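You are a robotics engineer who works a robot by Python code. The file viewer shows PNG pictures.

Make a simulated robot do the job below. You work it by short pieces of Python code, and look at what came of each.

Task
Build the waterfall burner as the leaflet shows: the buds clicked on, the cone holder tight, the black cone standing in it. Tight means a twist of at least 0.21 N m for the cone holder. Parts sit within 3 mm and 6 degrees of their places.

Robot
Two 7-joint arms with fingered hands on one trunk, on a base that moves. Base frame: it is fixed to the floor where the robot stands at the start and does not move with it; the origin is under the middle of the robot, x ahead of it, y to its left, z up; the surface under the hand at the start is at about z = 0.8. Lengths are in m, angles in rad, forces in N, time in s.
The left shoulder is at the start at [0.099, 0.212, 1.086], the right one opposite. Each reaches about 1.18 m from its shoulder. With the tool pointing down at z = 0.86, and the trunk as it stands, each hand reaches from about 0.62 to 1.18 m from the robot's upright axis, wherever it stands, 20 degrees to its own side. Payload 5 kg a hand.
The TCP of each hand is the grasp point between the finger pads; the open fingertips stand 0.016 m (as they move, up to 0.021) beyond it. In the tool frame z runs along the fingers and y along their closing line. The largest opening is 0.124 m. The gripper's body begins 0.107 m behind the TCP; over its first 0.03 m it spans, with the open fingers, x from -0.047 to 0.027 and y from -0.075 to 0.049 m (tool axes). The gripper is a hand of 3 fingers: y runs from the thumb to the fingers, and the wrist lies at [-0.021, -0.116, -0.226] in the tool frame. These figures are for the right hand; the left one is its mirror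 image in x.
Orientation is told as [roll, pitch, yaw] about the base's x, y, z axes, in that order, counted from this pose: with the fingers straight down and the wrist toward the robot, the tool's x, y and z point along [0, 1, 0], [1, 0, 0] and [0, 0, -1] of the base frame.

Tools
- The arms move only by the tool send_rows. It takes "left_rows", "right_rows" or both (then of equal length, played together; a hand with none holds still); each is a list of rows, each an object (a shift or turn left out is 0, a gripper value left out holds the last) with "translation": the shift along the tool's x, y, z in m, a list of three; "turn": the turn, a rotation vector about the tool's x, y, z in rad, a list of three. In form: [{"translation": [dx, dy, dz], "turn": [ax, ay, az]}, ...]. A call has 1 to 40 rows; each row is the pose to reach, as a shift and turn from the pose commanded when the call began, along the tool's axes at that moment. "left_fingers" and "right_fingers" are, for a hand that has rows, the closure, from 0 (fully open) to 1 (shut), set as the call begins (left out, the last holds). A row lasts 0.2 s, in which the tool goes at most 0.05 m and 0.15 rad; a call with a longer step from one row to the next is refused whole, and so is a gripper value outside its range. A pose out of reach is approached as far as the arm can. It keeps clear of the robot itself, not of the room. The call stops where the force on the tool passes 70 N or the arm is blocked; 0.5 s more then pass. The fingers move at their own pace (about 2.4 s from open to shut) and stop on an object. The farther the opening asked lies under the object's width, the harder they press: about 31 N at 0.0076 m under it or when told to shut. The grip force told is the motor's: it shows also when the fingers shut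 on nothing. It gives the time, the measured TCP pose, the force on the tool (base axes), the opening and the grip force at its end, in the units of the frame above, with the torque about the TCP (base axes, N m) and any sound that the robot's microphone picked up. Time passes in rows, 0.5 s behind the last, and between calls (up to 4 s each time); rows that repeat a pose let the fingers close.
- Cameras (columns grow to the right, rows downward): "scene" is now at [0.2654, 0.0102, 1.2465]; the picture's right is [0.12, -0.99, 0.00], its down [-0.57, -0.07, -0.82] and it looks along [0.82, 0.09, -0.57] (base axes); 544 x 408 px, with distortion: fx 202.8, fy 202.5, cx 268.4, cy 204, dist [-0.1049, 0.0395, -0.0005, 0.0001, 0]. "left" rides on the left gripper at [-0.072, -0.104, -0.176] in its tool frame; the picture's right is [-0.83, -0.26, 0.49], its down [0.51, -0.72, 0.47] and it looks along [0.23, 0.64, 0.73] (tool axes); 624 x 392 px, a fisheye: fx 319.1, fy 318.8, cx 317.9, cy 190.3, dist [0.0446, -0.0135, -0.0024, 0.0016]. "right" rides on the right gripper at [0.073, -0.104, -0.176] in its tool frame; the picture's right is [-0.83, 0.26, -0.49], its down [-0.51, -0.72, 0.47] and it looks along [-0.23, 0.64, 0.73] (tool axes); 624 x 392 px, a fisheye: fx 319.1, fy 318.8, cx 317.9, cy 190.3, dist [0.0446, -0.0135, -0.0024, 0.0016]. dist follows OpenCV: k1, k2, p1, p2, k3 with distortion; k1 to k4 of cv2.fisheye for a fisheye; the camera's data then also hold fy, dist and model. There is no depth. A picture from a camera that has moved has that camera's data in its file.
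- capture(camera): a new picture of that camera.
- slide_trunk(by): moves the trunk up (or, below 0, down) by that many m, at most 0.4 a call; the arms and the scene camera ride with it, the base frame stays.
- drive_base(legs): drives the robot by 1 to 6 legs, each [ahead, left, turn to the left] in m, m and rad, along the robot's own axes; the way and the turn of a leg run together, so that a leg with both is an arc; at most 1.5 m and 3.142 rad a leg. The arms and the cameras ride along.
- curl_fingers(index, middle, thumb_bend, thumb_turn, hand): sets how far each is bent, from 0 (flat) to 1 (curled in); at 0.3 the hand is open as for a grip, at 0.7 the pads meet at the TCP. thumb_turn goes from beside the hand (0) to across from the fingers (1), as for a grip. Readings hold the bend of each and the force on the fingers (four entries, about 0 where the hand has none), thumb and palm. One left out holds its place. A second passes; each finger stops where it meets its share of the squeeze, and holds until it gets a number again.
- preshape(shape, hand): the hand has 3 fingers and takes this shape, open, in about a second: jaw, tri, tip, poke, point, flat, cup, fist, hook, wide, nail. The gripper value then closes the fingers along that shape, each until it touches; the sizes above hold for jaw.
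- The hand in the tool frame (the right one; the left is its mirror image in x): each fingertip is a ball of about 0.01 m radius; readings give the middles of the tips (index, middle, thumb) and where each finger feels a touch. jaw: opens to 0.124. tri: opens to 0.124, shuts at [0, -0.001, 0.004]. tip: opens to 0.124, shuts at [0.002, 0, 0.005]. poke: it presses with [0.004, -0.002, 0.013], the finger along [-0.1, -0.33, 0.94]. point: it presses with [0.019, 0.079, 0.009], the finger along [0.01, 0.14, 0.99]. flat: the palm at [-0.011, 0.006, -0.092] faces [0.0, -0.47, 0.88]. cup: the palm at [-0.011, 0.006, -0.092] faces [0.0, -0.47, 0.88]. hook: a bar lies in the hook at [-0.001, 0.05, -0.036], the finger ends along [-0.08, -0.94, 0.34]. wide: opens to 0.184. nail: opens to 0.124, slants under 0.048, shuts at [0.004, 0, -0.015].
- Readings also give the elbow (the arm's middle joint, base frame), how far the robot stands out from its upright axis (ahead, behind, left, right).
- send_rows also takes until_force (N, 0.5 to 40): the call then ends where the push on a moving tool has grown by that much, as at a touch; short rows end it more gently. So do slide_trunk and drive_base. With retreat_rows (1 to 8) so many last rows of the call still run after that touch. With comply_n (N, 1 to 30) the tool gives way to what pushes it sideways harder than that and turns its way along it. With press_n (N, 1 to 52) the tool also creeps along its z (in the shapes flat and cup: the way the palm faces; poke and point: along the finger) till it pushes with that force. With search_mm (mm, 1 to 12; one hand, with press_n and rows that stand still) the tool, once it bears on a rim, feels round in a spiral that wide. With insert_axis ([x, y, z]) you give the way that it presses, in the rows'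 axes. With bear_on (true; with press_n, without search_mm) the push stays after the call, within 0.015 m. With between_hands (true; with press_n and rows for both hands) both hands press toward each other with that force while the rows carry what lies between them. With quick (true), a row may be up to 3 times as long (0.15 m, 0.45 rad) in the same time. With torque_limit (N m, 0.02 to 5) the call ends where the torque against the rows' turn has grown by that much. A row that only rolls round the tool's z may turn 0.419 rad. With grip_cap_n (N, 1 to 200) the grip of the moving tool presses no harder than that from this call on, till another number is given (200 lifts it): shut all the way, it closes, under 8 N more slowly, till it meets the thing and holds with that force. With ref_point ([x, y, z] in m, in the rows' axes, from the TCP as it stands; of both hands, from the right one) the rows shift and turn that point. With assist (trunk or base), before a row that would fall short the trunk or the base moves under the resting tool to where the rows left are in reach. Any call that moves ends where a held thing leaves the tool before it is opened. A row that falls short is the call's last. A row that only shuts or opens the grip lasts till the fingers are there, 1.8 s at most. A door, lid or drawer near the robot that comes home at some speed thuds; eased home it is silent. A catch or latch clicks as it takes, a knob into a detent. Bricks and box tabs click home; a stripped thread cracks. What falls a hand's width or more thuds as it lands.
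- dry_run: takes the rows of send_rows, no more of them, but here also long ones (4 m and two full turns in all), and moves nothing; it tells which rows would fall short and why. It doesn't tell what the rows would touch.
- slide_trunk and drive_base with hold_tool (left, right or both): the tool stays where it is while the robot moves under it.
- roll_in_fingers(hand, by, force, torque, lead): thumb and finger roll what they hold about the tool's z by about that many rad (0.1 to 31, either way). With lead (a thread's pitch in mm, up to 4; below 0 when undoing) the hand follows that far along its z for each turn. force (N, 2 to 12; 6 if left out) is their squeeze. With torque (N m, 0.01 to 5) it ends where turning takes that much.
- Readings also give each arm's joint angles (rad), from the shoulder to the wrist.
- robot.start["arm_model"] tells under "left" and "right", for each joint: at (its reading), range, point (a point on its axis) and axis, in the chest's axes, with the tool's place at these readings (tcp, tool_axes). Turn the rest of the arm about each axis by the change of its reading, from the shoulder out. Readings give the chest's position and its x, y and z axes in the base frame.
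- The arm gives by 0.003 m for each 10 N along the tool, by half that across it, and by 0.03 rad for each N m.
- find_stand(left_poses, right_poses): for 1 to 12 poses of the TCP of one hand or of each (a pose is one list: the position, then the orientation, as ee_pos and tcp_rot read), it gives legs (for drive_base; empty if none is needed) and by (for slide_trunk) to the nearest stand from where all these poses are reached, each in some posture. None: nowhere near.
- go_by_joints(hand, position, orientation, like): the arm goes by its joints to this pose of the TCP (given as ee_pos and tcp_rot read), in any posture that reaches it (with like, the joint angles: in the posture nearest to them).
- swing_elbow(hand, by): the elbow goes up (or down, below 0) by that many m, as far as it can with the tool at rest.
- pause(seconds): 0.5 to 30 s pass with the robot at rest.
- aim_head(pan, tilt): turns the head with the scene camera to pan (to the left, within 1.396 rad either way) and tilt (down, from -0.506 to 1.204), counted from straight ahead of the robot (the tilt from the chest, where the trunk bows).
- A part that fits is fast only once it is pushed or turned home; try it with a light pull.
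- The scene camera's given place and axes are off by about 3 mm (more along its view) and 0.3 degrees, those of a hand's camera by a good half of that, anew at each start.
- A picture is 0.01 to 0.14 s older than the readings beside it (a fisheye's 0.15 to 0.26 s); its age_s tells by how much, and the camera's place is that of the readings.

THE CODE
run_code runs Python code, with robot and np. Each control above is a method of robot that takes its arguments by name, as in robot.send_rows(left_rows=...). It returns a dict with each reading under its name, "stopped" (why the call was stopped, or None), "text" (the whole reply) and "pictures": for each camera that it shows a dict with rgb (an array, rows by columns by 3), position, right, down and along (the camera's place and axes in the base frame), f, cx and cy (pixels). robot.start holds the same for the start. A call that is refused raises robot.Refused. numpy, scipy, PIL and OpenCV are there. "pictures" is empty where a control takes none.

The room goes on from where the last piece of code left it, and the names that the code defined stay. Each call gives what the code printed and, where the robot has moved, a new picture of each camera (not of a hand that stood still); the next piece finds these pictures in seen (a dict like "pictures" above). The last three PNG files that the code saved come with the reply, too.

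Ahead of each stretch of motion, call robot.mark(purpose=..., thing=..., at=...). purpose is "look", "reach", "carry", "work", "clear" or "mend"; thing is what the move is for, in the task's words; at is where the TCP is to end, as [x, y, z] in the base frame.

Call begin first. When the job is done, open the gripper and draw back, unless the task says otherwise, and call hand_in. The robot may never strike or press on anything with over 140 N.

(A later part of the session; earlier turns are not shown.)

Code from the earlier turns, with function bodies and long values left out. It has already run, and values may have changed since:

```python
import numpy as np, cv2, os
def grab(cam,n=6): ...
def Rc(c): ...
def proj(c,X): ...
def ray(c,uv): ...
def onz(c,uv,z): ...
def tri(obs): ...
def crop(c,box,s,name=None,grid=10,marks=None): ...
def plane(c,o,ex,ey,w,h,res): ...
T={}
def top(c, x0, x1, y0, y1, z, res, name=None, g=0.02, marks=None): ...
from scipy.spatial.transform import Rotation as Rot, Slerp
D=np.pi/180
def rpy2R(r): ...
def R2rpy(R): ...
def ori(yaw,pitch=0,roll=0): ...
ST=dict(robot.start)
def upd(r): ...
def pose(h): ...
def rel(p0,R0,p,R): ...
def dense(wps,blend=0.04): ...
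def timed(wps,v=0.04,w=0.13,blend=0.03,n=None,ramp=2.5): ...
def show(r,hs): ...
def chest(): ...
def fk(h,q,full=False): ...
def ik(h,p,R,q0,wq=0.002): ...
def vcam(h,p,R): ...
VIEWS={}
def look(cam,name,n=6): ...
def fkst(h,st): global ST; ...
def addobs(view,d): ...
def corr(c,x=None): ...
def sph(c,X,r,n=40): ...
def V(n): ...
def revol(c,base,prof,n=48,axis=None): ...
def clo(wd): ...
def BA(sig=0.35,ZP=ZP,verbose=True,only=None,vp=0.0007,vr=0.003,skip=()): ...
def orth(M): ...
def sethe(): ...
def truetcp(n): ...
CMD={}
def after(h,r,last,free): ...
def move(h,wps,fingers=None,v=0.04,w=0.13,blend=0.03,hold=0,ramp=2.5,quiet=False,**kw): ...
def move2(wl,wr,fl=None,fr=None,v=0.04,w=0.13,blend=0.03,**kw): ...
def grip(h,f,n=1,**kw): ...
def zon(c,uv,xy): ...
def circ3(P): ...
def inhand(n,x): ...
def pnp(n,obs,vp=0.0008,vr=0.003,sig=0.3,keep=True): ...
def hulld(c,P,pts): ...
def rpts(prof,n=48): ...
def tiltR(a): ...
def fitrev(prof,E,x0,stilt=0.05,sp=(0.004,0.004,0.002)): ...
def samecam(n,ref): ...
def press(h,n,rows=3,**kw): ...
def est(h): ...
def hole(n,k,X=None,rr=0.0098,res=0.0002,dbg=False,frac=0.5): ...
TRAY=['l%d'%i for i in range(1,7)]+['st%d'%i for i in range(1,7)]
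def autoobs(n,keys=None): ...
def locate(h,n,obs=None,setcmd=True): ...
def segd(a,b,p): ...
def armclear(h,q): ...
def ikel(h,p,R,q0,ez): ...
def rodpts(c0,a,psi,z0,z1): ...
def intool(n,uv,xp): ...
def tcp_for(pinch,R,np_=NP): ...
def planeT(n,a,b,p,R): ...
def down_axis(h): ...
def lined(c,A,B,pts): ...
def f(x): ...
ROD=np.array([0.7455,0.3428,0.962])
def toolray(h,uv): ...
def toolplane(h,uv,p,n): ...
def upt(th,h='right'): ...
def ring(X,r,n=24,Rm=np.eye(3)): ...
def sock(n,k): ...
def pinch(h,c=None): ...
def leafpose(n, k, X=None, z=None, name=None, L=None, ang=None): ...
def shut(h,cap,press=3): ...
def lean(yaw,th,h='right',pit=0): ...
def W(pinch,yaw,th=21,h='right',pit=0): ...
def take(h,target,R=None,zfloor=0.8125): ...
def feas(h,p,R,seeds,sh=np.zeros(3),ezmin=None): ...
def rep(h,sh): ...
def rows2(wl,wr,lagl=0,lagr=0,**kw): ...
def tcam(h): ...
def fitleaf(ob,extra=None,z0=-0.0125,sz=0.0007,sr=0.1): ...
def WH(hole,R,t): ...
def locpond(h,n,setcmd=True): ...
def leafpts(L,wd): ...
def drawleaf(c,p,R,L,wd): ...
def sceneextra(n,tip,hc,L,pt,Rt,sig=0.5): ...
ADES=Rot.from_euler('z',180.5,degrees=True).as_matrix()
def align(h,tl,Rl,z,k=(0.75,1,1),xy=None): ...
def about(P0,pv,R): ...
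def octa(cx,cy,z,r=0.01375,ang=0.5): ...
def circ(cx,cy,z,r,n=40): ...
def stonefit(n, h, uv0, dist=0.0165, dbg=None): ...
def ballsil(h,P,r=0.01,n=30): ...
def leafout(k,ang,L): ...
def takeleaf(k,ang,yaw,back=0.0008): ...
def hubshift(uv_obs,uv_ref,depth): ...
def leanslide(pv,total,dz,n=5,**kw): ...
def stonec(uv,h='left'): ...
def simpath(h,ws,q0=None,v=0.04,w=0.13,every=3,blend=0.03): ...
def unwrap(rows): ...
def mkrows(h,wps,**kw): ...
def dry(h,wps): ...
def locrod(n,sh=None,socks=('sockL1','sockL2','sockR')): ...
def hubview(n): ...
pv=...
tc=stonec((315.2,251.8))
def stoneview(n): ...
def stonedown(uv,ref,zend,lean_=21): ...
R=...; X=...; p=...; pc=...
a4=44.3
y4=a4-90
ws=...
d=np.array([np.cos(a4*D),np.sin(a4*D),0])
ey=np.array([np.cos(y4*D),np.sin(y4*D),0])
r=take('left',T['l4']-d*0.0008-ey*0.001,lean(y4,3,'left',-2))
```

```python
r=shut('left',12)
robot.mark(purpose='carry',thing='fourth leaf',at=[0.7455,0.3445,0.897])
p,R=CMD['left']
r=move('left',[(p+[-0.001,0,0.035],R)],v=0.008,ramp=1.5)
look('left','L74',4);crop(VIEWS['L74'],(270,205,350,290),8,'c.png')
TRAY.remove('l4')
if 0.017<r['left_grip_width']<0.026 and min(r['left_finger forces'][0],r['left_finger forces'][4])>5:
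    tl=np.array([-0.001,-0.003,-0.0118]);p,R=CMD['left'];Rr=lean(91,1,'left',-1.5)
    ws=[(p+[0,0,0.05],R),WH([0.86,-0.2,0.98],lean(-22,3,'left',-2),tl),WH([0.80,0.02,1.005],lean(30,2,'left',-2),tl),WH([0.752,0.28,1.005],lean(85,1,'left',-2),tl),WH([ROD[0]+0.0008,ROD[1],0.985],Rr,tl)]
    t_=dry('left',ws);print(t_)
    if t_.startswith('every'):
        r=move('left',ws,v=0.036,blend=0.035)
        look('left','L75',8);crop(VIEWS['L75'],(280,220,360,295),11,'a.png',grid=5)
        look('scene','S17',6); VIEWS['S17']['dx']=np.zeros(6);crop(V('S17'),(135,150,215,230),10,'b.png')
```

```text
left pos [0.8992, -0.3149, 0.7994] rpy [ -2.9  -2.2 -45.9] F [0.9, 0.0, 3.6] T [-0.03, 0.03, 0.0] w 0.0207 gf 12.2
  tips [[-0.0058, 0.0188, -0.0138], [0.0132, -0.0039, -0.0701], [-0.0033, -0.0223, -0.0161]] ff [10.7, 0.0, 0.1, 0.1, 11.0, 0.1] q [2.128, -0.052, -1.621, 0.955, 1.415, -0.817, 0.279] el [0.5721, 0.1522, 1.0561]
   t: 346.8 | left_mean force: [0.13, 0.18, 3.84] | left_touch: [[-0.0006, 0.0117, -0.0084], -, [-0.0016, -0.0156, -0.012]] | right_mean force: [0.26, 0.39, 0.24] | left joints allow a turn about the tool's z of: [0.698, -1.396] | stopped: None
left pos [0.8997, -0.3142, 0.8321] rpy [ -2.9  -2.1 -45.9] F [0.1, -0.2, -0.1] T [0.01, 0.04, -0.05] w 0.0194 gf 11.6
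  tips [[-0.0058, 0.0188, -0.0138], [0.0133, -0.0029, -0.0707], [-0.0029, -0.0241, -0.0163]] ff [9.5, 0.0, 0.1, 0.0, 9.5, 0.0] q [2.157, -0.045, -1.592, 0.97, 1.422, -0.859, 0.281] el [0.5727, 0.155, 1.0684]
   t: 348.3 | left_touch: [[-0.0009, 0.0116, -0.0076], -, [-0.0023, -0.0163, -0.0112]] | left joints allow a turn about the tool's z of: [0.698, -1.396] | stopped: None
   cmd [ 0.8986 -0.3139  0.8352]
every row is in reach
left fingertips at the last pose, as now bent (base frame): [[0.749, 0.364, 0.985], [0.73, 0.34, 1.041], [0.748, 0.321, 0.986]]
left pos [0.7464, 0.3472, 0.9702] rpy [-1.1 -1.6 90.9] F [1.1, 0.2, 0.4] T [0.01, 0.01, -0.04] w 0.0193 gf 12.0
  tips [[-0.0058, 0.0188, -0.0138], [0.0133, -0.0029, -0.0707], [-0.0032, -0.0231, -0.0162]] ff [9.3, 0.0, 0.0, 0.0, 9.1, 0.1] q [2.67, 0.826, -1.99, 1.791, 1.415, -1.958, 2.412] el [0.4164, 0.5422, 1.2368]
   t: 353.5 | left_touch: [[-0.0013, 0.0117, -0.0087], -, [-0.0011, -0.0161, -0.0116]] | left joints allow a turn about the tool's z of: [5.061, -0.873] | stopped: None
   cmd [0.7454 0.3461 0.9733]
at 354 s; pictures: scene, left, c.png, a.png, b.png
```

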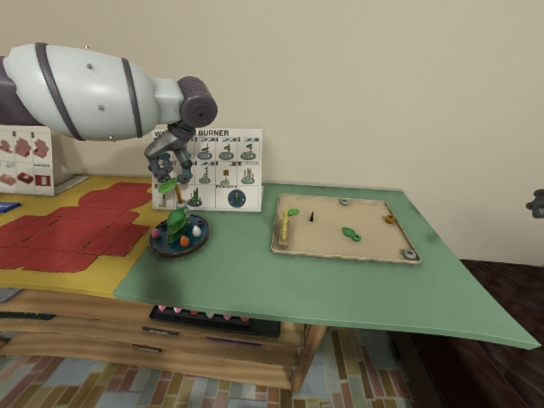

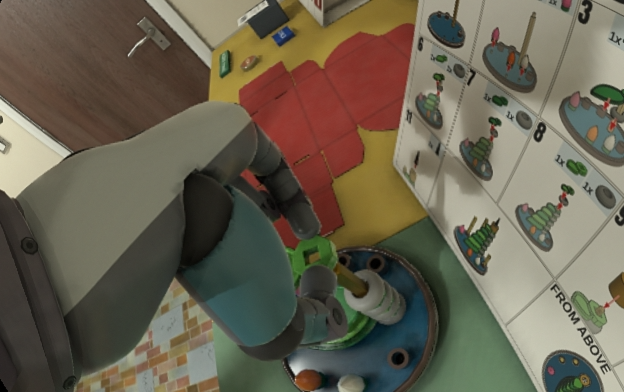

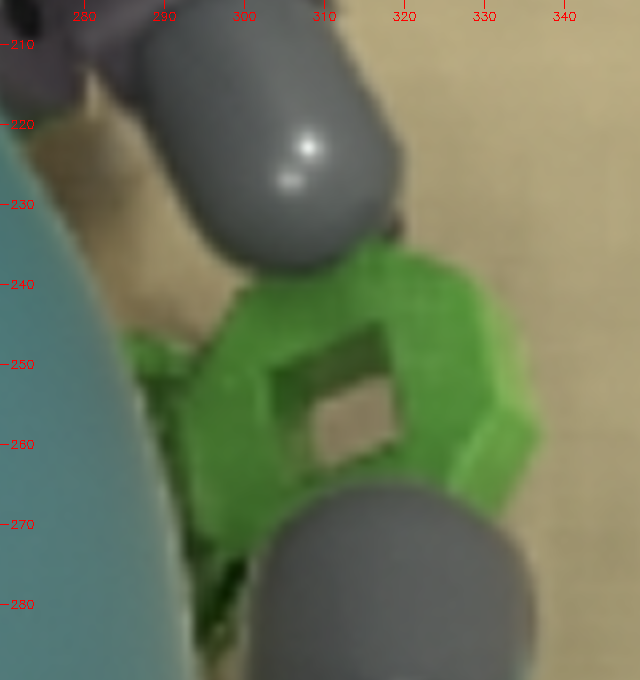

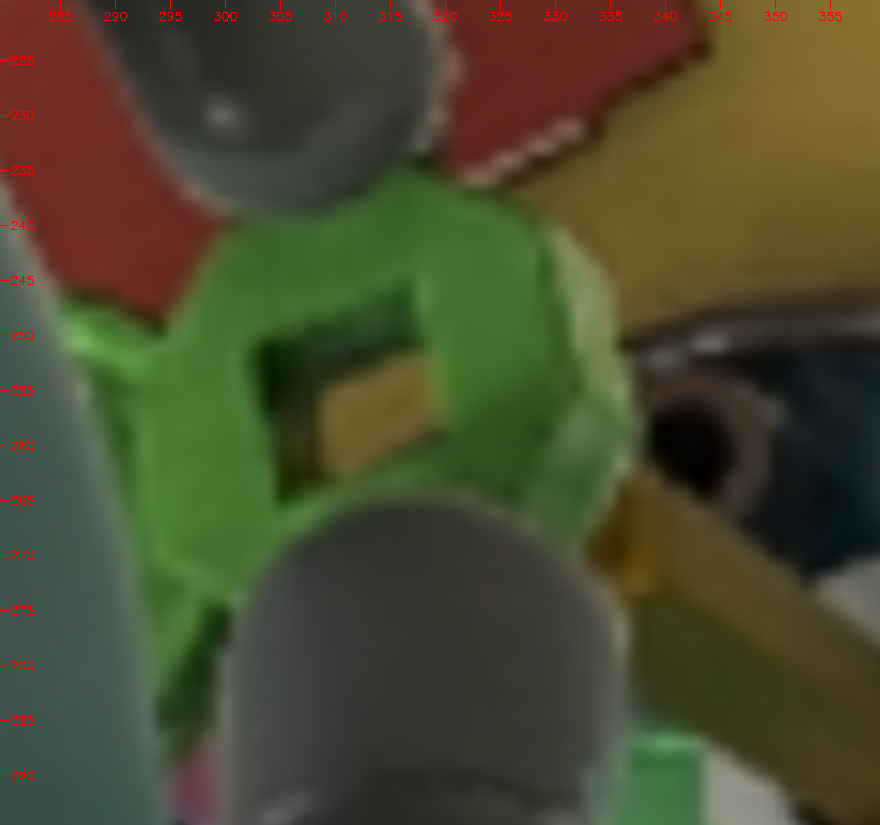

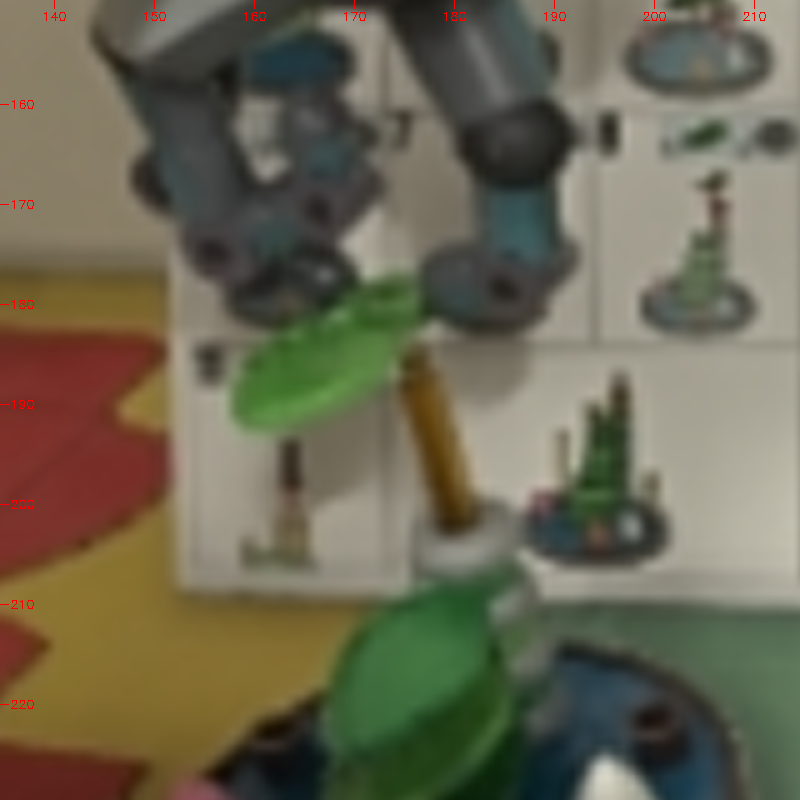

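```python
cmd0=CMD['left']
pt,Rt,pe=locrod('L75',{'shA':(337.7,262.3),'shB':(339.3,272.7)},('sockR',))
ob={'h--':(316.8,245),'h+-':(302.4,250.8),'h++':(305,265.3),'h-+':(320,259),'g+-':(308.5,255),'v2':(328.5,239.5),'v3':(331.6,254),'b3':(337.5,258.5),'v6':(294,270.5)}
tl,Rl=fitleaf(ob,sceneextra('S17',(158.5,191.5),(173.3,179),0.07,pt,Rt),z0=-0.012)
print('hole true',(pt+Rt@tl).round(4),'est',(pe+Rt@tl).round(4),'leaf err',Rot.from_matrix((Rt@Rl).T@ADES).as_rotvec()/D)
CMD['left']=((pt+pe+cmd0[0])/3,Rt)
w1=align('left',tl,Rl,0.976,xy=(0.7463,0.3424));w2=(w1[0]+[0,0,-0.014],w1[1]);print(R2rpy(w1[1])/D, w1[0]-CMD['left'][0])
if Rot.from_matrix(w1[1]@Rt.T).magnitude()<7*D and np.linalg.norm((w1[0]-CMD['left'][0])[:2])<0.004:
    r=move('left',[w1,w2],v=0.004,w=0.04,blend=0.001,ramp=1.5,until_force=2.5);hubview('L76')
```

```text
L75 dx [ 0.1   1.12 -0.04] [0.01 0.04 0.09] res [ 0.  -0.3 -0.8 -0.6  0.8  0.9]
true [0.7448 0.3458 0.97  ] [-1.15 -1.66 90.95] est [0.7462 0.3478 0.9705] [-1.15 -1.63 90.95] cmd [0.7454 0.3461 0.9733]
leaf in tool [-0.0015 -0.003  -0.0119] roll,sag,yaw [ 1.1 -2.7 -4.2] sd [1.1 0.8 0.6] res [-0.2 -0.8  0.2  0.   0.5 -0.5 -0.3  0.1 -0.2  0.4 -0.7 -1.1  1.1  1.3
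 -0.3  1.1 -0.1 -0.5  0.1  0.2 -0.5 -0.7  1.7  0.7]
hole true [0.7462 0.3424 0.9818] est [0.7476 0.3445 0.9824] leaf err [0.62479543 1.64379553 3.73735339]
[-2.78648966 -1.11288331 94.72205705] [-0.00039331 -0.00099134 -0.00715966]
left pos [0.7453, 0.3434, 0.9482] rpy [-2.4 -1.  94.5] F [0.8, -0.3, 0.0] T [0.01, -0.03, -0.01] w 0.0193 gf 11.9
  tips [[-0.0058, 0.0188, -0.0138], [0.0133, -0.0029, -0.0707], [-0.0031, -0.0244, -0.0156]] ff [9.6, 0.1, 0.0, 0.0, 9.4, 0.0] q [2.634, 0.826, -1.983, 1.796, 1.419, -1.953, 2.503] el [0.4198, 0.5416, 1.2228]
   t: 355.8 | left_touch: [[-0.0018, 0.012, -0.0078], -, [-0.0028, -0.0161, -0.0115]] | left joints allow a turn about the tool's z of: [5.236, -0.698] | stopped in row 7 (left hand): the force on the tool changed by as much as was asked; the commanded pose now lies on the row's line, as far along as the tool got | stopped: stopped in row 7 (left hand): the force on the tool changed by as much as was asked; the commanded pose now lies on the row's line, as far along as the tool got
   cmd [0.7451 0.3445 0.9493]
hole est [0.7463 0.3413 0.9612] leaf err [0.  0.3 0.1]
[[311.  254.8]
 [316.8 259.1]]
at 356 s; pictures: scene, left, a.png
```

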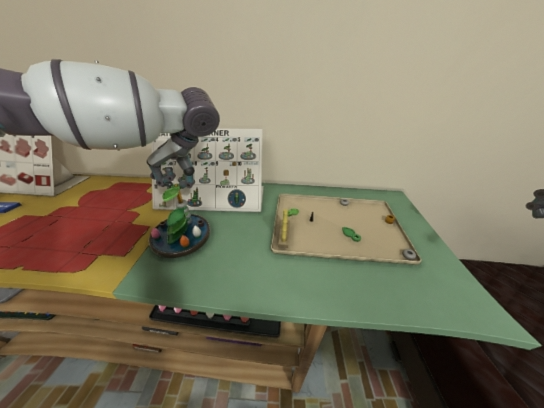

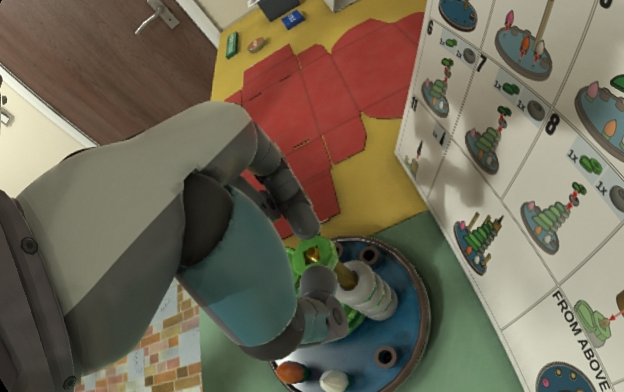

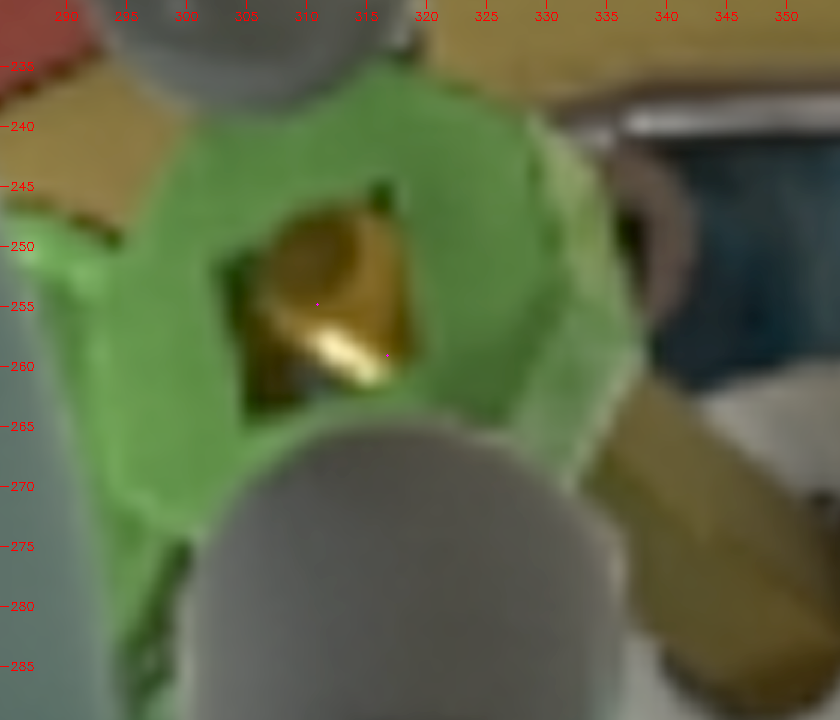

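```python
def leafdown(d,lean_tot,zend,dz0=0.014,dzl=0.014):
    global pv
    p,R=CMD['left']
    r=move('left',[(p+d+[0,0,0.0002],R),(p+d+[0,0,-dz0],R)],v=0.0025,w=0.04,blend=0.0,ramp=1,until_force=4)
    if r['stopped'] is None and np.linalg.norm(r['left_force'])<3.5:
        pv=np.array([-0.0007,-0.0025,-0.0085])
        r=leanslide(pv,lean_tot,dzl)
        if r['stopped'] is None:
            F=np.array(r['left_force']);d=np.r_[F[:2]*0.00022,0];p,R=CMD['left']
            r=move('left',[(p+d+[0,0,-0.003],R),(p+d+[0,0,zend-p[2]],R)],v=0.005,w=0.04,blend=0.002,ramp=1.5,until_force=6,comply_n=1.5)
    return r
d=hubshift((310.7,250.8),(308.8,253.2),-0.003)*0.7;print(d)
r=leafdown(d,16,0.890)
look('left','L77',4);crop(VIEWS['L77'],(260,200,380,320),7,'a.png')
```

```text
[0.00111047 0.00076106 0.        ]
left pos [0.7455, 0.3461, 0.9474] rpy [-2.4 -1.  94.5] F [1.0, 1.8, 0.7] T [-0.03, -0.02, 0.01] w 0.0187 gf 12.3
  tips [[-0.0046, 0.0179, -0.0142], [0.0133, -0.0029, -0.0707], [-0.0031, -0.0244, -0.0156]] ff [9.5, 0.1, 0.0, 0.0, 9.8, 0.0] q [2.628, 0.827, -1.981, 1.794, 1.415, -1.953, 2.501] el [0.4235, 0.5408, 1.2229]
   t: 357.2 | left_touch: [[0.0001, 0.01, -0.0073], -, [0.0011, -0.0149, -0.0069]] | left joints allow a turn about the tool's z of: [5.236, -0.698] | stopped in row 4 (left hand): the force on the tool changed by as much as was asked; the commanded pose now lies on the row's line, as far along as the tool got | stopped: stopped in row 4 (left hand): the force on the tool changed by as much as was asked; the commanded pose now lies on the row's line, as far along as the tool got
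   cmd [0.7455 0.3464 0.9475]
at 357 s; pictures: scene, a.png
```

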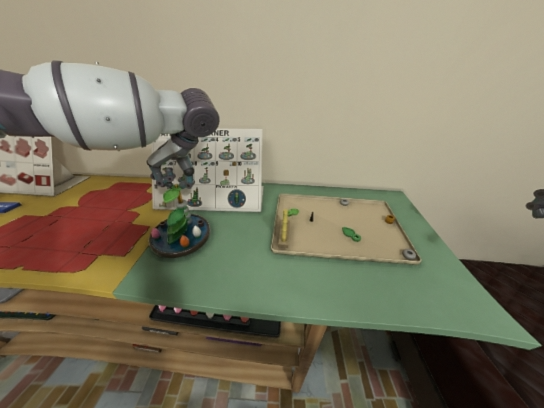

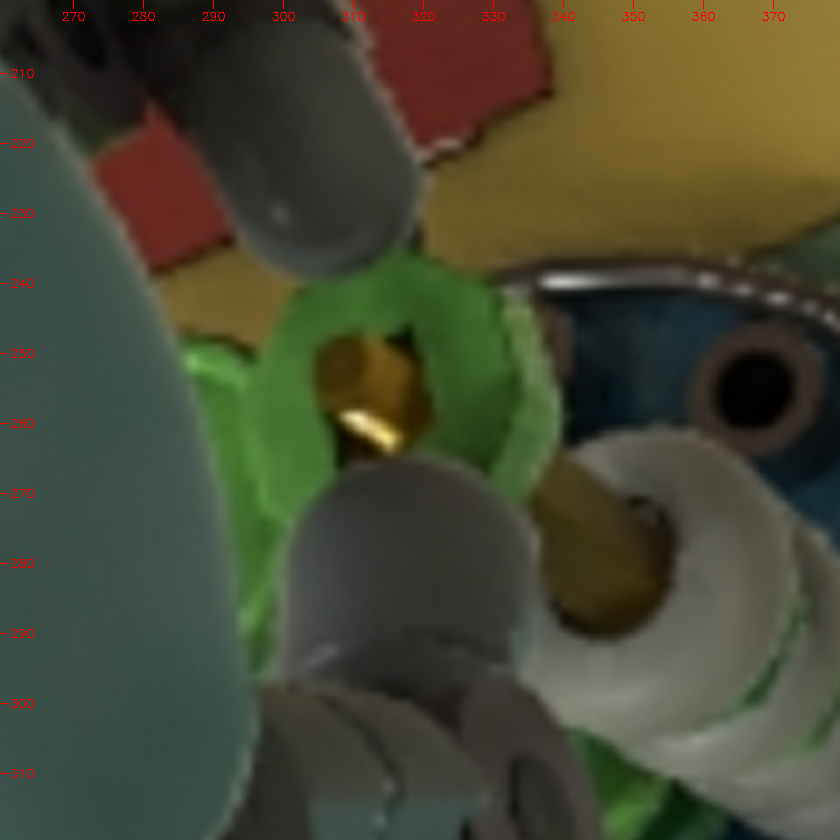

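```python
hubview('L78')
look('scene','S18',8); VIEWS['S18']['dx']=np.zeros(6);crop(V('S18'),(145,160,205,220),14,'b.png')
```

```text
hole est [0.7467 0.3432 0.9594] leaf err [0.1 0.4 0.1]
[[311.  254.8]
 [316.8 259.1]]
at 357 s; pictures: a.png, b.png
```

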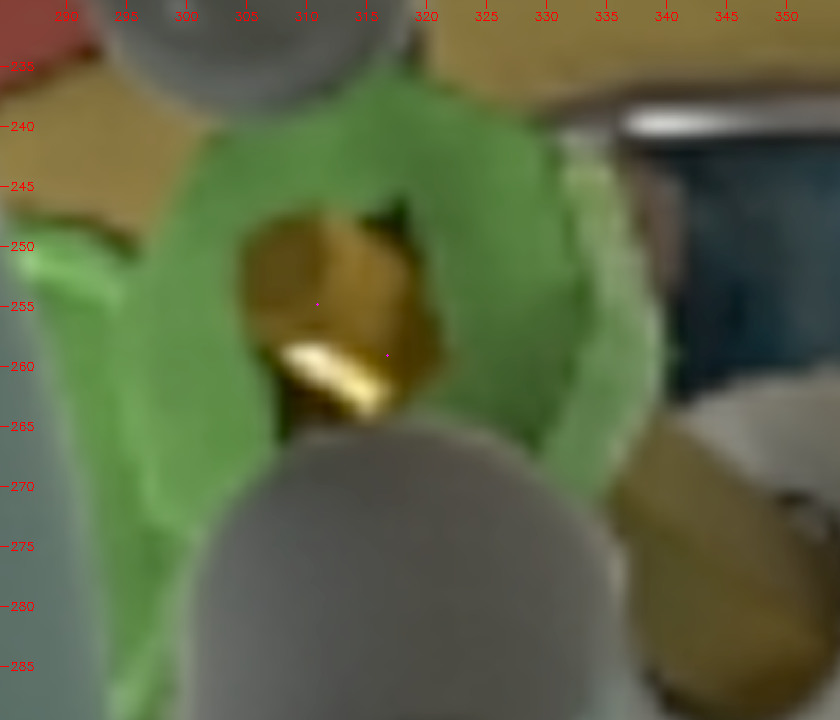

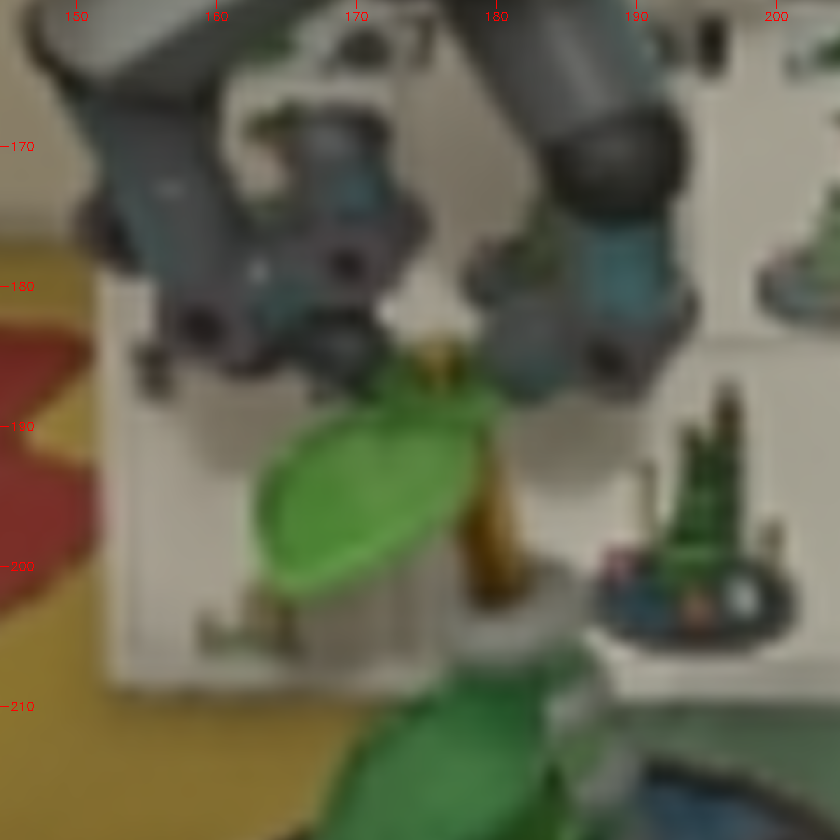

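```python
p,R=CMD['left']
r=move('left',[(p+[0.0002,0.0003,-0.001],R),(p+[0.0002,0.0003,-0.011],R)],v=0.0025,w=0.04,blend=0.0,ramp=1,until_force=5,comply_n=1.2)
hubview('L79')
```

```text
left pos [0.7447, 0.3451, 0.9375] rpy [-2.6 -0.9 95. ] F [1.4, 1.3, 3.3] T [-0.07, 0.02, -0.07] w 0.0186 gf 11.8
  tips [[-0.0046, 0.0179, -0.0142], [0.0133, -0.0029, -0.0707], [-0.0017, -0.0232, -0.0158]] ff [11.3, 0.0, 0.0, 0.1, 11.5, 0.0] q [2.615, 0.827, -1.979, 1.794, 1.408, -1.944, 2.513] el [0.4208, 0.5413, 1.2217]
   t: 358.8 | left_touch: [[-0.0009, 0.012, -0.0055], -, [-0.0002, -0.0164, -0.0072]] | left joints allow a turn about the tool's z of: [5.236, -0.524] | stopped: None
   cmd [0.7458 0.3453 0.939 ]
hole est [0.747  0.3422 0.9509] leaf err [-0.1  0.  -0.2]
[[311.  254.8]
 [316.8 259.1]]
at 359 s; pictures: scene, left, a.png
```

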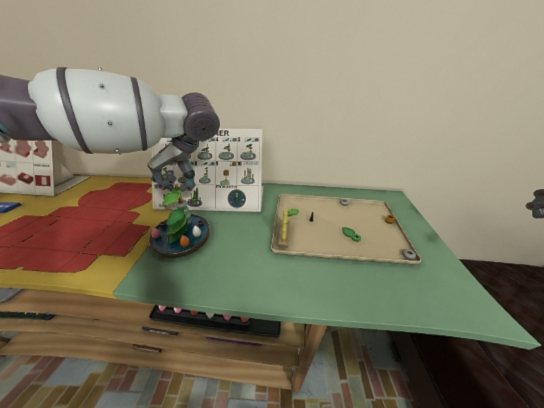

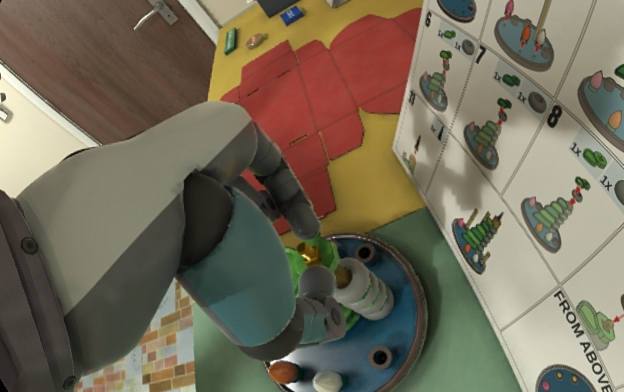

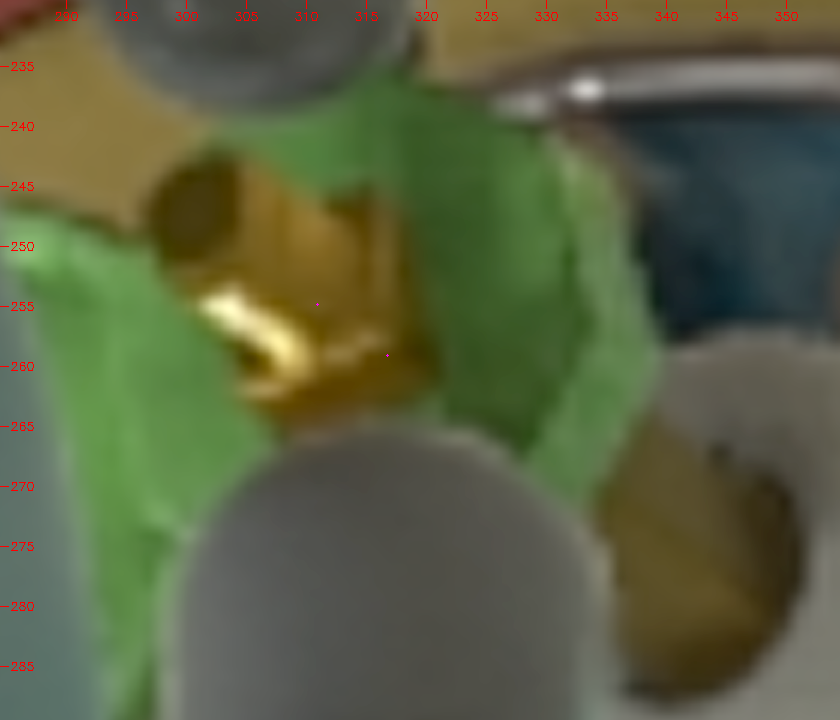

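```python
def leanslide(pv,total,dz,n=5,dyaw=0,d=np.zeros(3),**kw):
    p,R=CMD['left'];P0=p+R@pv
    ws=[about(P0+d*min(1,i/2)+[0,0,-dz*(i/n)**2],pv,Rot.from_rotvec([0,0,dyaw*D*min(1,i/2)]).as_matrix()@R@Rot.from_rotvec([0,-total*i/n*D,0]).as_matrix()) for i in range(1,n+1)]
    return move('left',ws,v=0.005,w=0.05,blend=0.002,ramp=1.5,until_force=7,**kw)
pv=np.array([-0.0003,-0.0025,-0.0065])
r=leanslide(pv,16,0.012,dyaw=-2,d=np.array([0.0003,0.0003,0]))
if r['stopped'] is None:
    F=np.array(r['left_force']);d=np.r_[F[:2]*0.00022,0];p,R=CMD['left']
    r=move('left',[(p+d+[0,0,-0.003],R),(p+d+[0,0,0.891-p[2]],R)],v=0.005,w=0.04,blend=0.002,ramp=1.5,until_force=6,comply_n=1.5)
look('left','L80',4);crop(VIEWS['L80'],(260,200,380,320),7,'a.png')
```

```text
left pos [0.747, 0.3454, 0.9248] rpy [-18.6  -1.1  92.8] F [-2.0, -0.1, -0.4] T [-0.01, 0.02, -0.01] w 0.0185 gf 12.3
  tips [[-0.0046, 0.0179, -0.0142], [0.0133, -0.0029, -0.0707], [-0.0017, -0.0232, -0.0158]] ff [9.0, 0.0, 0.0, 0.0, 9.8, 0.1] q [2.625, 0.908, -2.007, 1.983, 1.192, -1.834, 2.702] el [0.3965, 0.5676, 1.2032]
   t: 360.9 | left_touch: [[0.0001, 0.0126, -0.0071], -, [0.0016, -0.0163, -0.0058]] | left joints allow a turn about the tool's z of: [5.411, -0.349] | stopped: None
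   cmd [0.748  0.3457 0.9273]
left pos [0.7487, 0.3453, 0.8997] rpy [-18.6  -1.1  92.8] F [-1.2, -0.5, 0.4] T [-0.01, -0.02, -0.01] w 0.0185 gf 12.6
  tips [[-0.0046, 0.0179, -0.0142], [0.0133, -0.0029, -0.0707], [-0.0017, -0.0232, -0.0158]] ff [9.6, 0.1, 0.0, 0.0, 10.0, 0.1] q [2.578, 0.908, -2.007, 1.984, 1.159, -1.819, 2.724] el [0.3996, 0.5659, 1.1913]
   t: 363.0 | left_touch: [[-0.0003, 0.0122, -0.0065], -, [0.0014, -0.0165, -0.0069]] | left joints allow a turn about the tool's z of: [2.269, -0.349] | stopped in row 8 (left hand): the force on the tool changed by as much as was asked; the commanded pose now lies on the row's line, as far along as the tool got | stopped: stopped in row 8 (left hand): the force on the tool changed by as much as was asked; the commanded pose now lies on the row's line, as far along as the tool got
   cmd [0.7486 0.3451 0.9002]
at 363 s; pictures: scene, left, a.png
```

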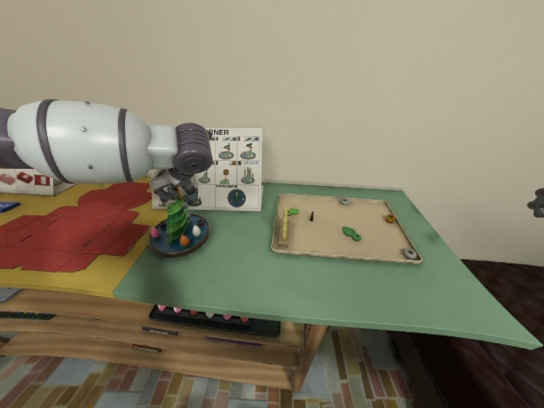

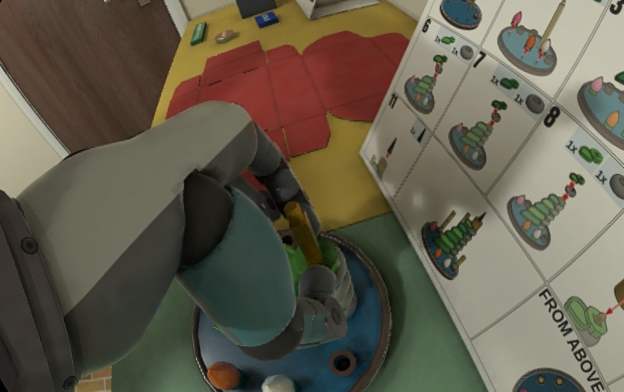

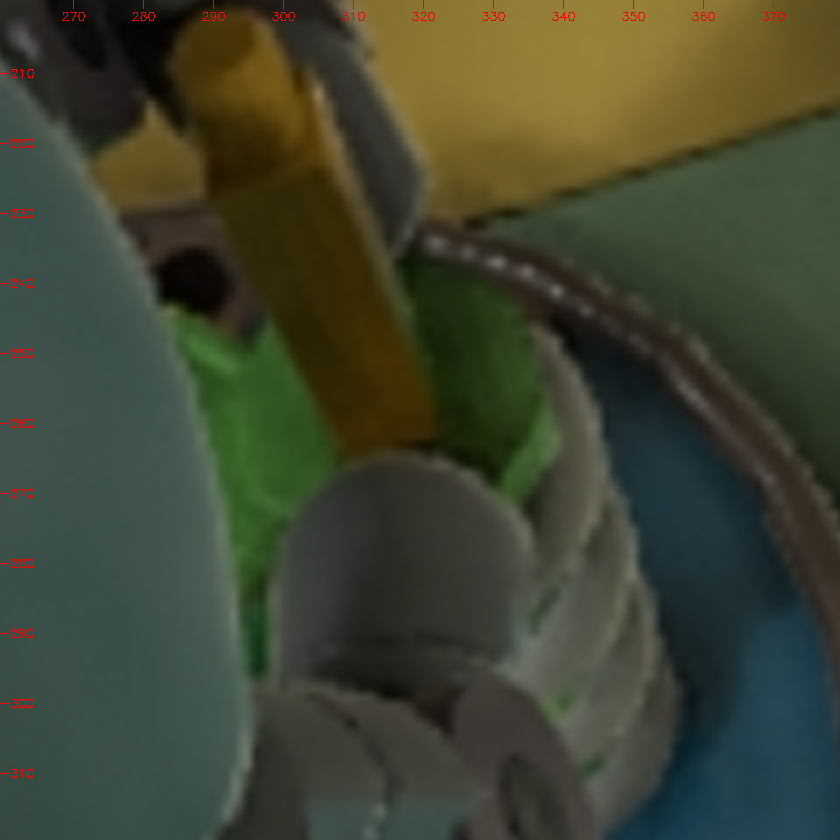

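```python
robot.mark(purpose='clear',thing='fourth leaf',at=[0.748,0.344,1.0])
p,R=CMD['left']
r=move('left',[(p+[0,0,0.0005],R)],fingers=clo(0.045),v=0.005,hold=1)
samecam('R39','R35');print(T['st6'],hole('R39','st6',rr=0.0105));o=hole('R39','st6',rr=0.0105);X=onz(V('R39'),o[0],0.8157);print(X)
top(V('R39'),0.64,0.90,-0.41,-0.15,0.8133,0.0003,'a.png',marks=[X])
tipt=np.array([0.0004,-0.0556,0.0038]);yd=30;Rd=lean(yd,21,'left',-4)
pc=pinch('left');p,R=CMD['left']
ws=[(p+[0,0,1.01-pc[2]],R),W([0.76,0.0,1.015],60,21,'left'),WH([X[0]+0.005,X[1]+0.03,0.93],Rd,tipt),WH([X[0],X[1],0.848],Rd,tipt)]
Y=X+[0.055,0.035,0]
print(dry('left',ws+[WH([X[0],X[1],0.824],Rd,tipt),WH([Y[0],Y[1],0.824],Rd,tipt),W([Y[0],Y[1],0.814],yd,21,'left')]))
q=simpath('left',ws+[WH([X[0],X[1],0.824],Rd,tipt)],every=5)
print(VIEWS['R39']['position'],pose('right')[0])
```

```text
left pos [0.7481, 0.3452, 0.9001] rpy [-18.6  -1.1  92.8] F [-0.4, 0.2, 0.9] T [-0.03, -0.02, -0.04] w 0.0442 gf 0.2
  tips [[-0.0029, 0.0319, -0.0138], [0.0131, -0.0043, -0.0572], [-0.0028, -0.0333, -0.0154]] ff [0.0, 0.1, 0.1, 0.0, 0.0, 0.0] q [2.578, 0.906, -2.007, 1.983, 1.159, -1.819, 2.724] el [0.4024, 0.568, 1.1912]
   t: 364.7 | left joints allow a turn about the tool's z of: [2.269, -0.349] | stopped: None
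   cmd [0.7486 0.3451 0.9007]
[ 0.69186561 -0.35617602  0.81567779] (array([ 98.74010571, 181.44691449]), 0.00017798)
[ 0.69017491 -0.3560497   0.8157    ]
every row is in reach
left fingertips at the last pose, as now bent (base frame): [[0.773, -0.306, 0.812], [0.727, -0.297, 0.846], [0.716, -0.338, 0.814]]
0 [0.749 0.345 0.909] [ 2.64  0.89 -2.07  1.99  1.19 -1.79  2.73] 0.0 clr (array([0.279, 1.   ]), array([0.399, 0.564, 1.212]))
5 [0.753 0.241 0.996] [ 2.75  0.75 -2.    1.99  1.31 -1.8   2.67] 0.0 clr (array([0.3, 1. ]), array([0.424, 0.514, 1.268]))
10 [0.761 0.047 0.998] [ 2.68  0.48 -1.88  1.94  1.3  -1.71  2.62] 0.0 clr (array([0.283, 1.   ]), array([0.495, 0.402, 1.281]))
15 [ 0.753 -0.145  0.969] [ 2.61  0.19 -1.84  1.81  1.21 -1.59  2.53] 0.0 clr (array([0.295, 0.774]), array([0.539, 0.266, 1.27 ]))
20 [ 0.74  -0.313  0.896] [ 2.51 -0.09 -1.87  1.6   1.09 -1.44  2.42] 0.0 clr (array([0.277, 0.467]), array([0.553, 0.133, 1.221]))
23 [ 0.737 -0.328  0.832] [ 2.4  -0.13 -1.9   1.56  1.   -1.44  2.46] 0.0 clr (array([0.235, 0.399]), array([0.561, 0.113, 1.17 ]))
[ 0.4884 -0.5529  1.0892] [ 0.6601 -0.5803  0.9591]
at 365 s; pictures: scene, left, a.png
```

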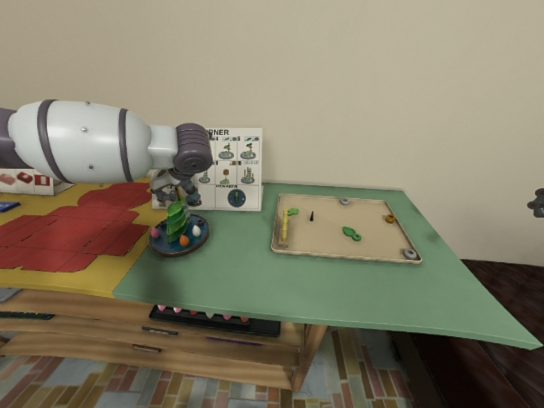

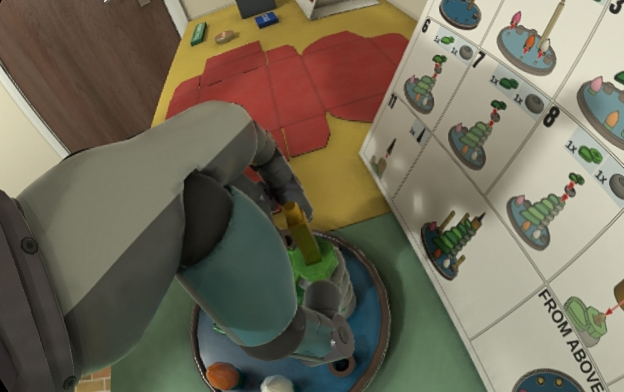

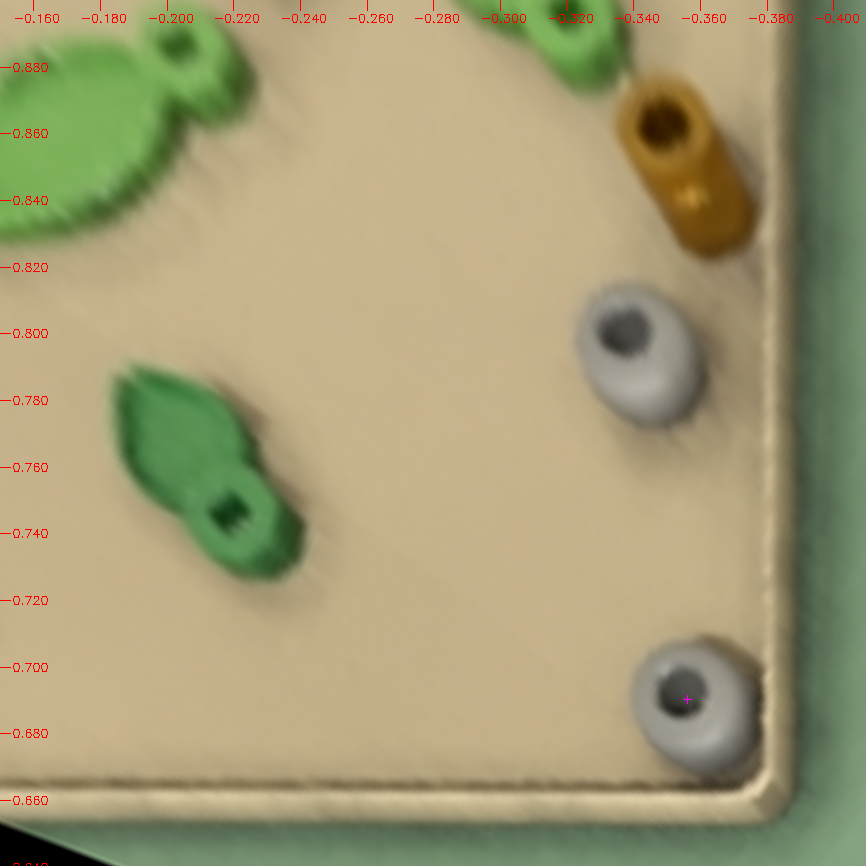

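```python
robot.mark(purpose='reach',thing='fifth stone',at=[0.737,-0.328,0.832])
T['st6']=X
r=move('left',ws,fingers=clo(0.09))
look('left','L81',4);look('right','R40',4);samecam('R40','R35')
pe,Re=est('left');tb=pe+Re@np.array(ST['left_fingertips'][2]);print(tb,X)
c=V('L81');crop(c,(260,270,420,392),6,'a.png',marks=np.vstack([proj(c,circ(*X[:2],0.8157,0.0075)),proj(c,circ(*X[:2],0.809,0.0175)),ballsil('left',ST['left_fingertips'][2])]))
c=V('R40');crop(c,(50,110,170,220),7,'b.png',marks=proj(c,np.array([tb,tb-[0,0,0.01],np.r_[tb[:2],0.8157]])))
```

```text
left pos [0.7366, -0.3294, 0.8569] rpy [-20.9  -3.8  30.1] F [-0.5, 0.6, 0.6] T [-0.01, 0.04, 0.02] w 0.0877 gf 0.0
  tips [[-0.0003, 0.0545, 0.0054], [0.0131, -0.0043, -0.0572], [-0.0001, -0.0558, 0.004]] ff [0.0, 0.0, 0.0, 0.1, 0.1, 0.0] q [2.211, -0.087, -1.656, 1.562, 0.808, -1.644, 2.293] el [0.5691, 0.1341, 1.0923]
   t: 369.8 | left joints allow a turn about the tool's z of: [3.491, -1.047] | stopped: None
   cmd [ 0.7375 -0.3276  0.8556]
[ 0.68861346 -0.35747917  0.84941937] [ 0.69017491 -0.3560497   0.8157    ]
at 370 s; pictures: scene, left, a.png, b.png
```

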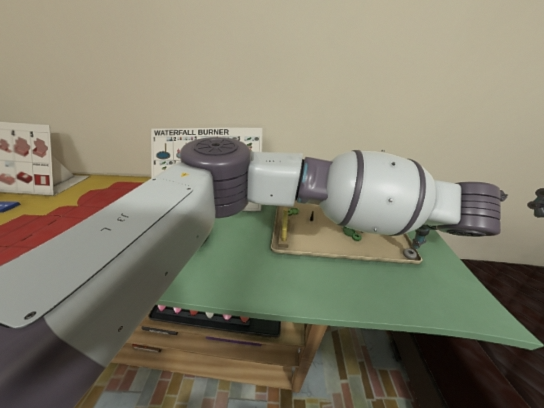

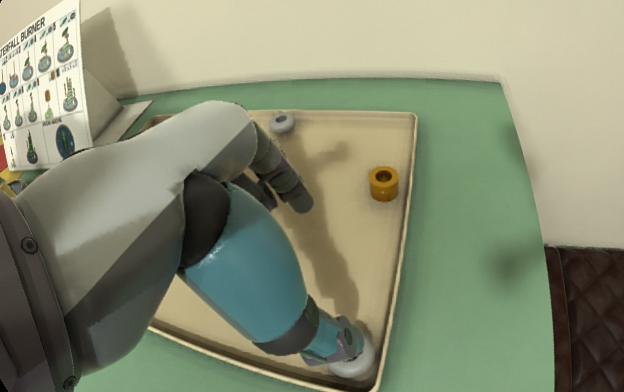

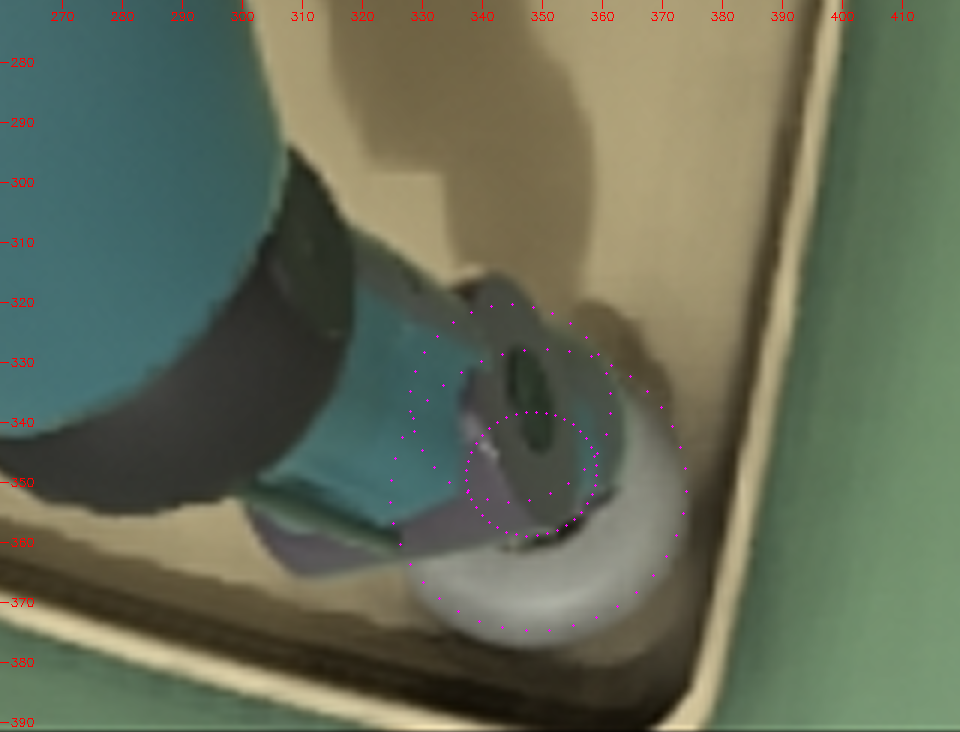

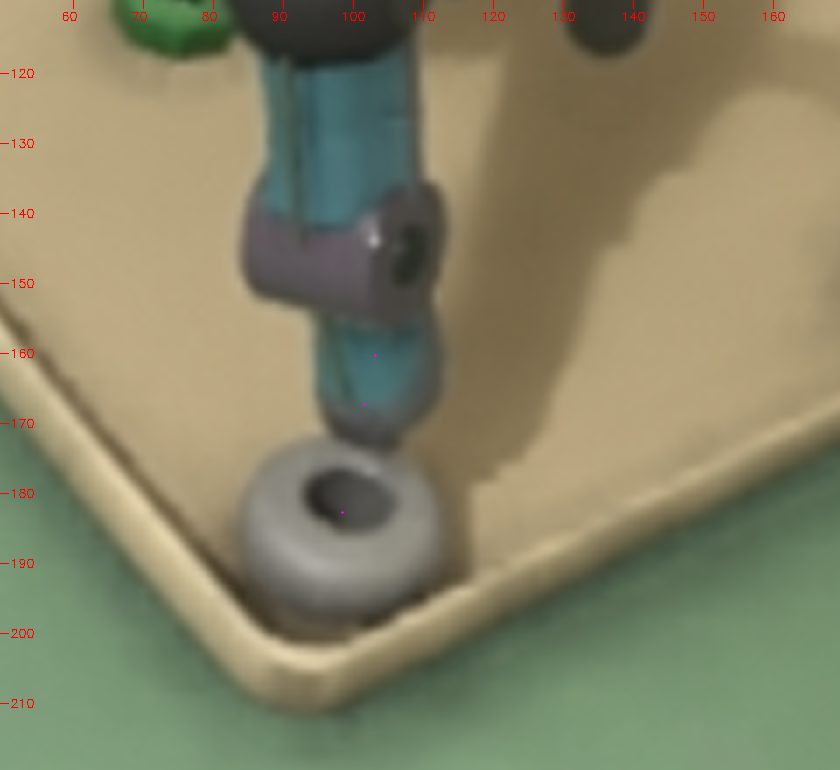

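```python
p,R=CMD['left'];d=np.array([0.0013,0.0005,0])
r=move('left',[(p+d+[0,0,-0.006],R),(p+d+[0,0,-0.034],R)],v=0.005,blend=0.002,ramp=1,until_force=2.5)
pe,Re=est('left');tb=pe+Re@np.array(ST['left_fingertips'][2]);print(tb)
if r['stopped'] and 0.819<tb[2]<0.833:
    robot.mark(purpose='work',thing='fifth stone',at=[0.788,-0.297,0.833])
    p,R=CMD['left']
    r=move('left',[(p+[0.052,0.033,0],R)],v=0.009,ramp=2,press_n=2.5,insert_axis=down_axis('left'))
    pe,Re=est('left');tb=pe+Re@np.array(ST['left_fingertips'][2]);print(tb)
look('left','L82',4);look('right','R41',4);samecam('R41','R35')
crop(VIEWS['L82'],(260,270,420,392),5,'a.png');crop(VIEWS['R41'],(50,90,190,220),6,'b.png')
```

```text
left pos [0.7395, -0.3265, 0.8359] rpy [-21.   -3.7  30.1] F [0.7, -0.2, 0.1] T [-0.03, 0.02, -0.01] w 0.0877 gf 0.0
  tips [[-0.0003, 0.0545, 0.0054], [0.0131, -0.0043, -0.0572], [-0.0001, -0.0558, 0.004]] ff [0.1, 0.0, 0.1, 0.0, 0.4, 0.0] q [2.136, -0.079, -1.625, 1.559, 0.731, -1.662, 2.262] el [0.5712, 0.1386, 1.057]
   t: 371.6 | left_touch: [-, -, [-0.0041, -0.0635, 0.0154]] | left joints allow a turn about the tool's z of: [3.665, -1.047] | stopped in row 6 (left hand): the force on the tool changed by as much as was asked; the commanded pose now lies on the row's line, as far along as the tool got | stopped: stopped in row 6 (left hand): the force on the tool changed by as much as was asked; the commanded pose now lies on the row's line, as far along as the tool got
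   cmd [ 0.738  -0.326   0.8357]
[ 0.69081771 -0.35507494  0.82844288]
left pos [0.791, -0.2936, 0.8346] rpy [-21.1  -3.6  30.1] F [-0.6, 0.4, 2.4] T [-0.05, 0.12, 0.0] w 0.0865 gf 0.0
  tips [[-0.0003, 0.0545, 0.0054], [0.0131, -0.0043, -0.0572], [0.0006, -0.0556, 0.0035]] ff [0.0, 0.0, 0.1, 0.1, 3.2, 0.0] q [2.126, -0.016, -1.609, 1.51, 0.716, -1.588, 2.178] el [0.5764, 0.1694, 1.0499]
   t: 373.9 | left_touch: [-, -, [0.0011, -0.0553, 0.0117]] | left joints allow a turn about the tool's z of: [3.84, -1.222] | stopped: None
   cmd [ 0.79   -0.293   0.8343]
[ 0.74249691 -0.32128711  0.82749466]
at 374 s; pictures: scene, left, a.png, b.png
```

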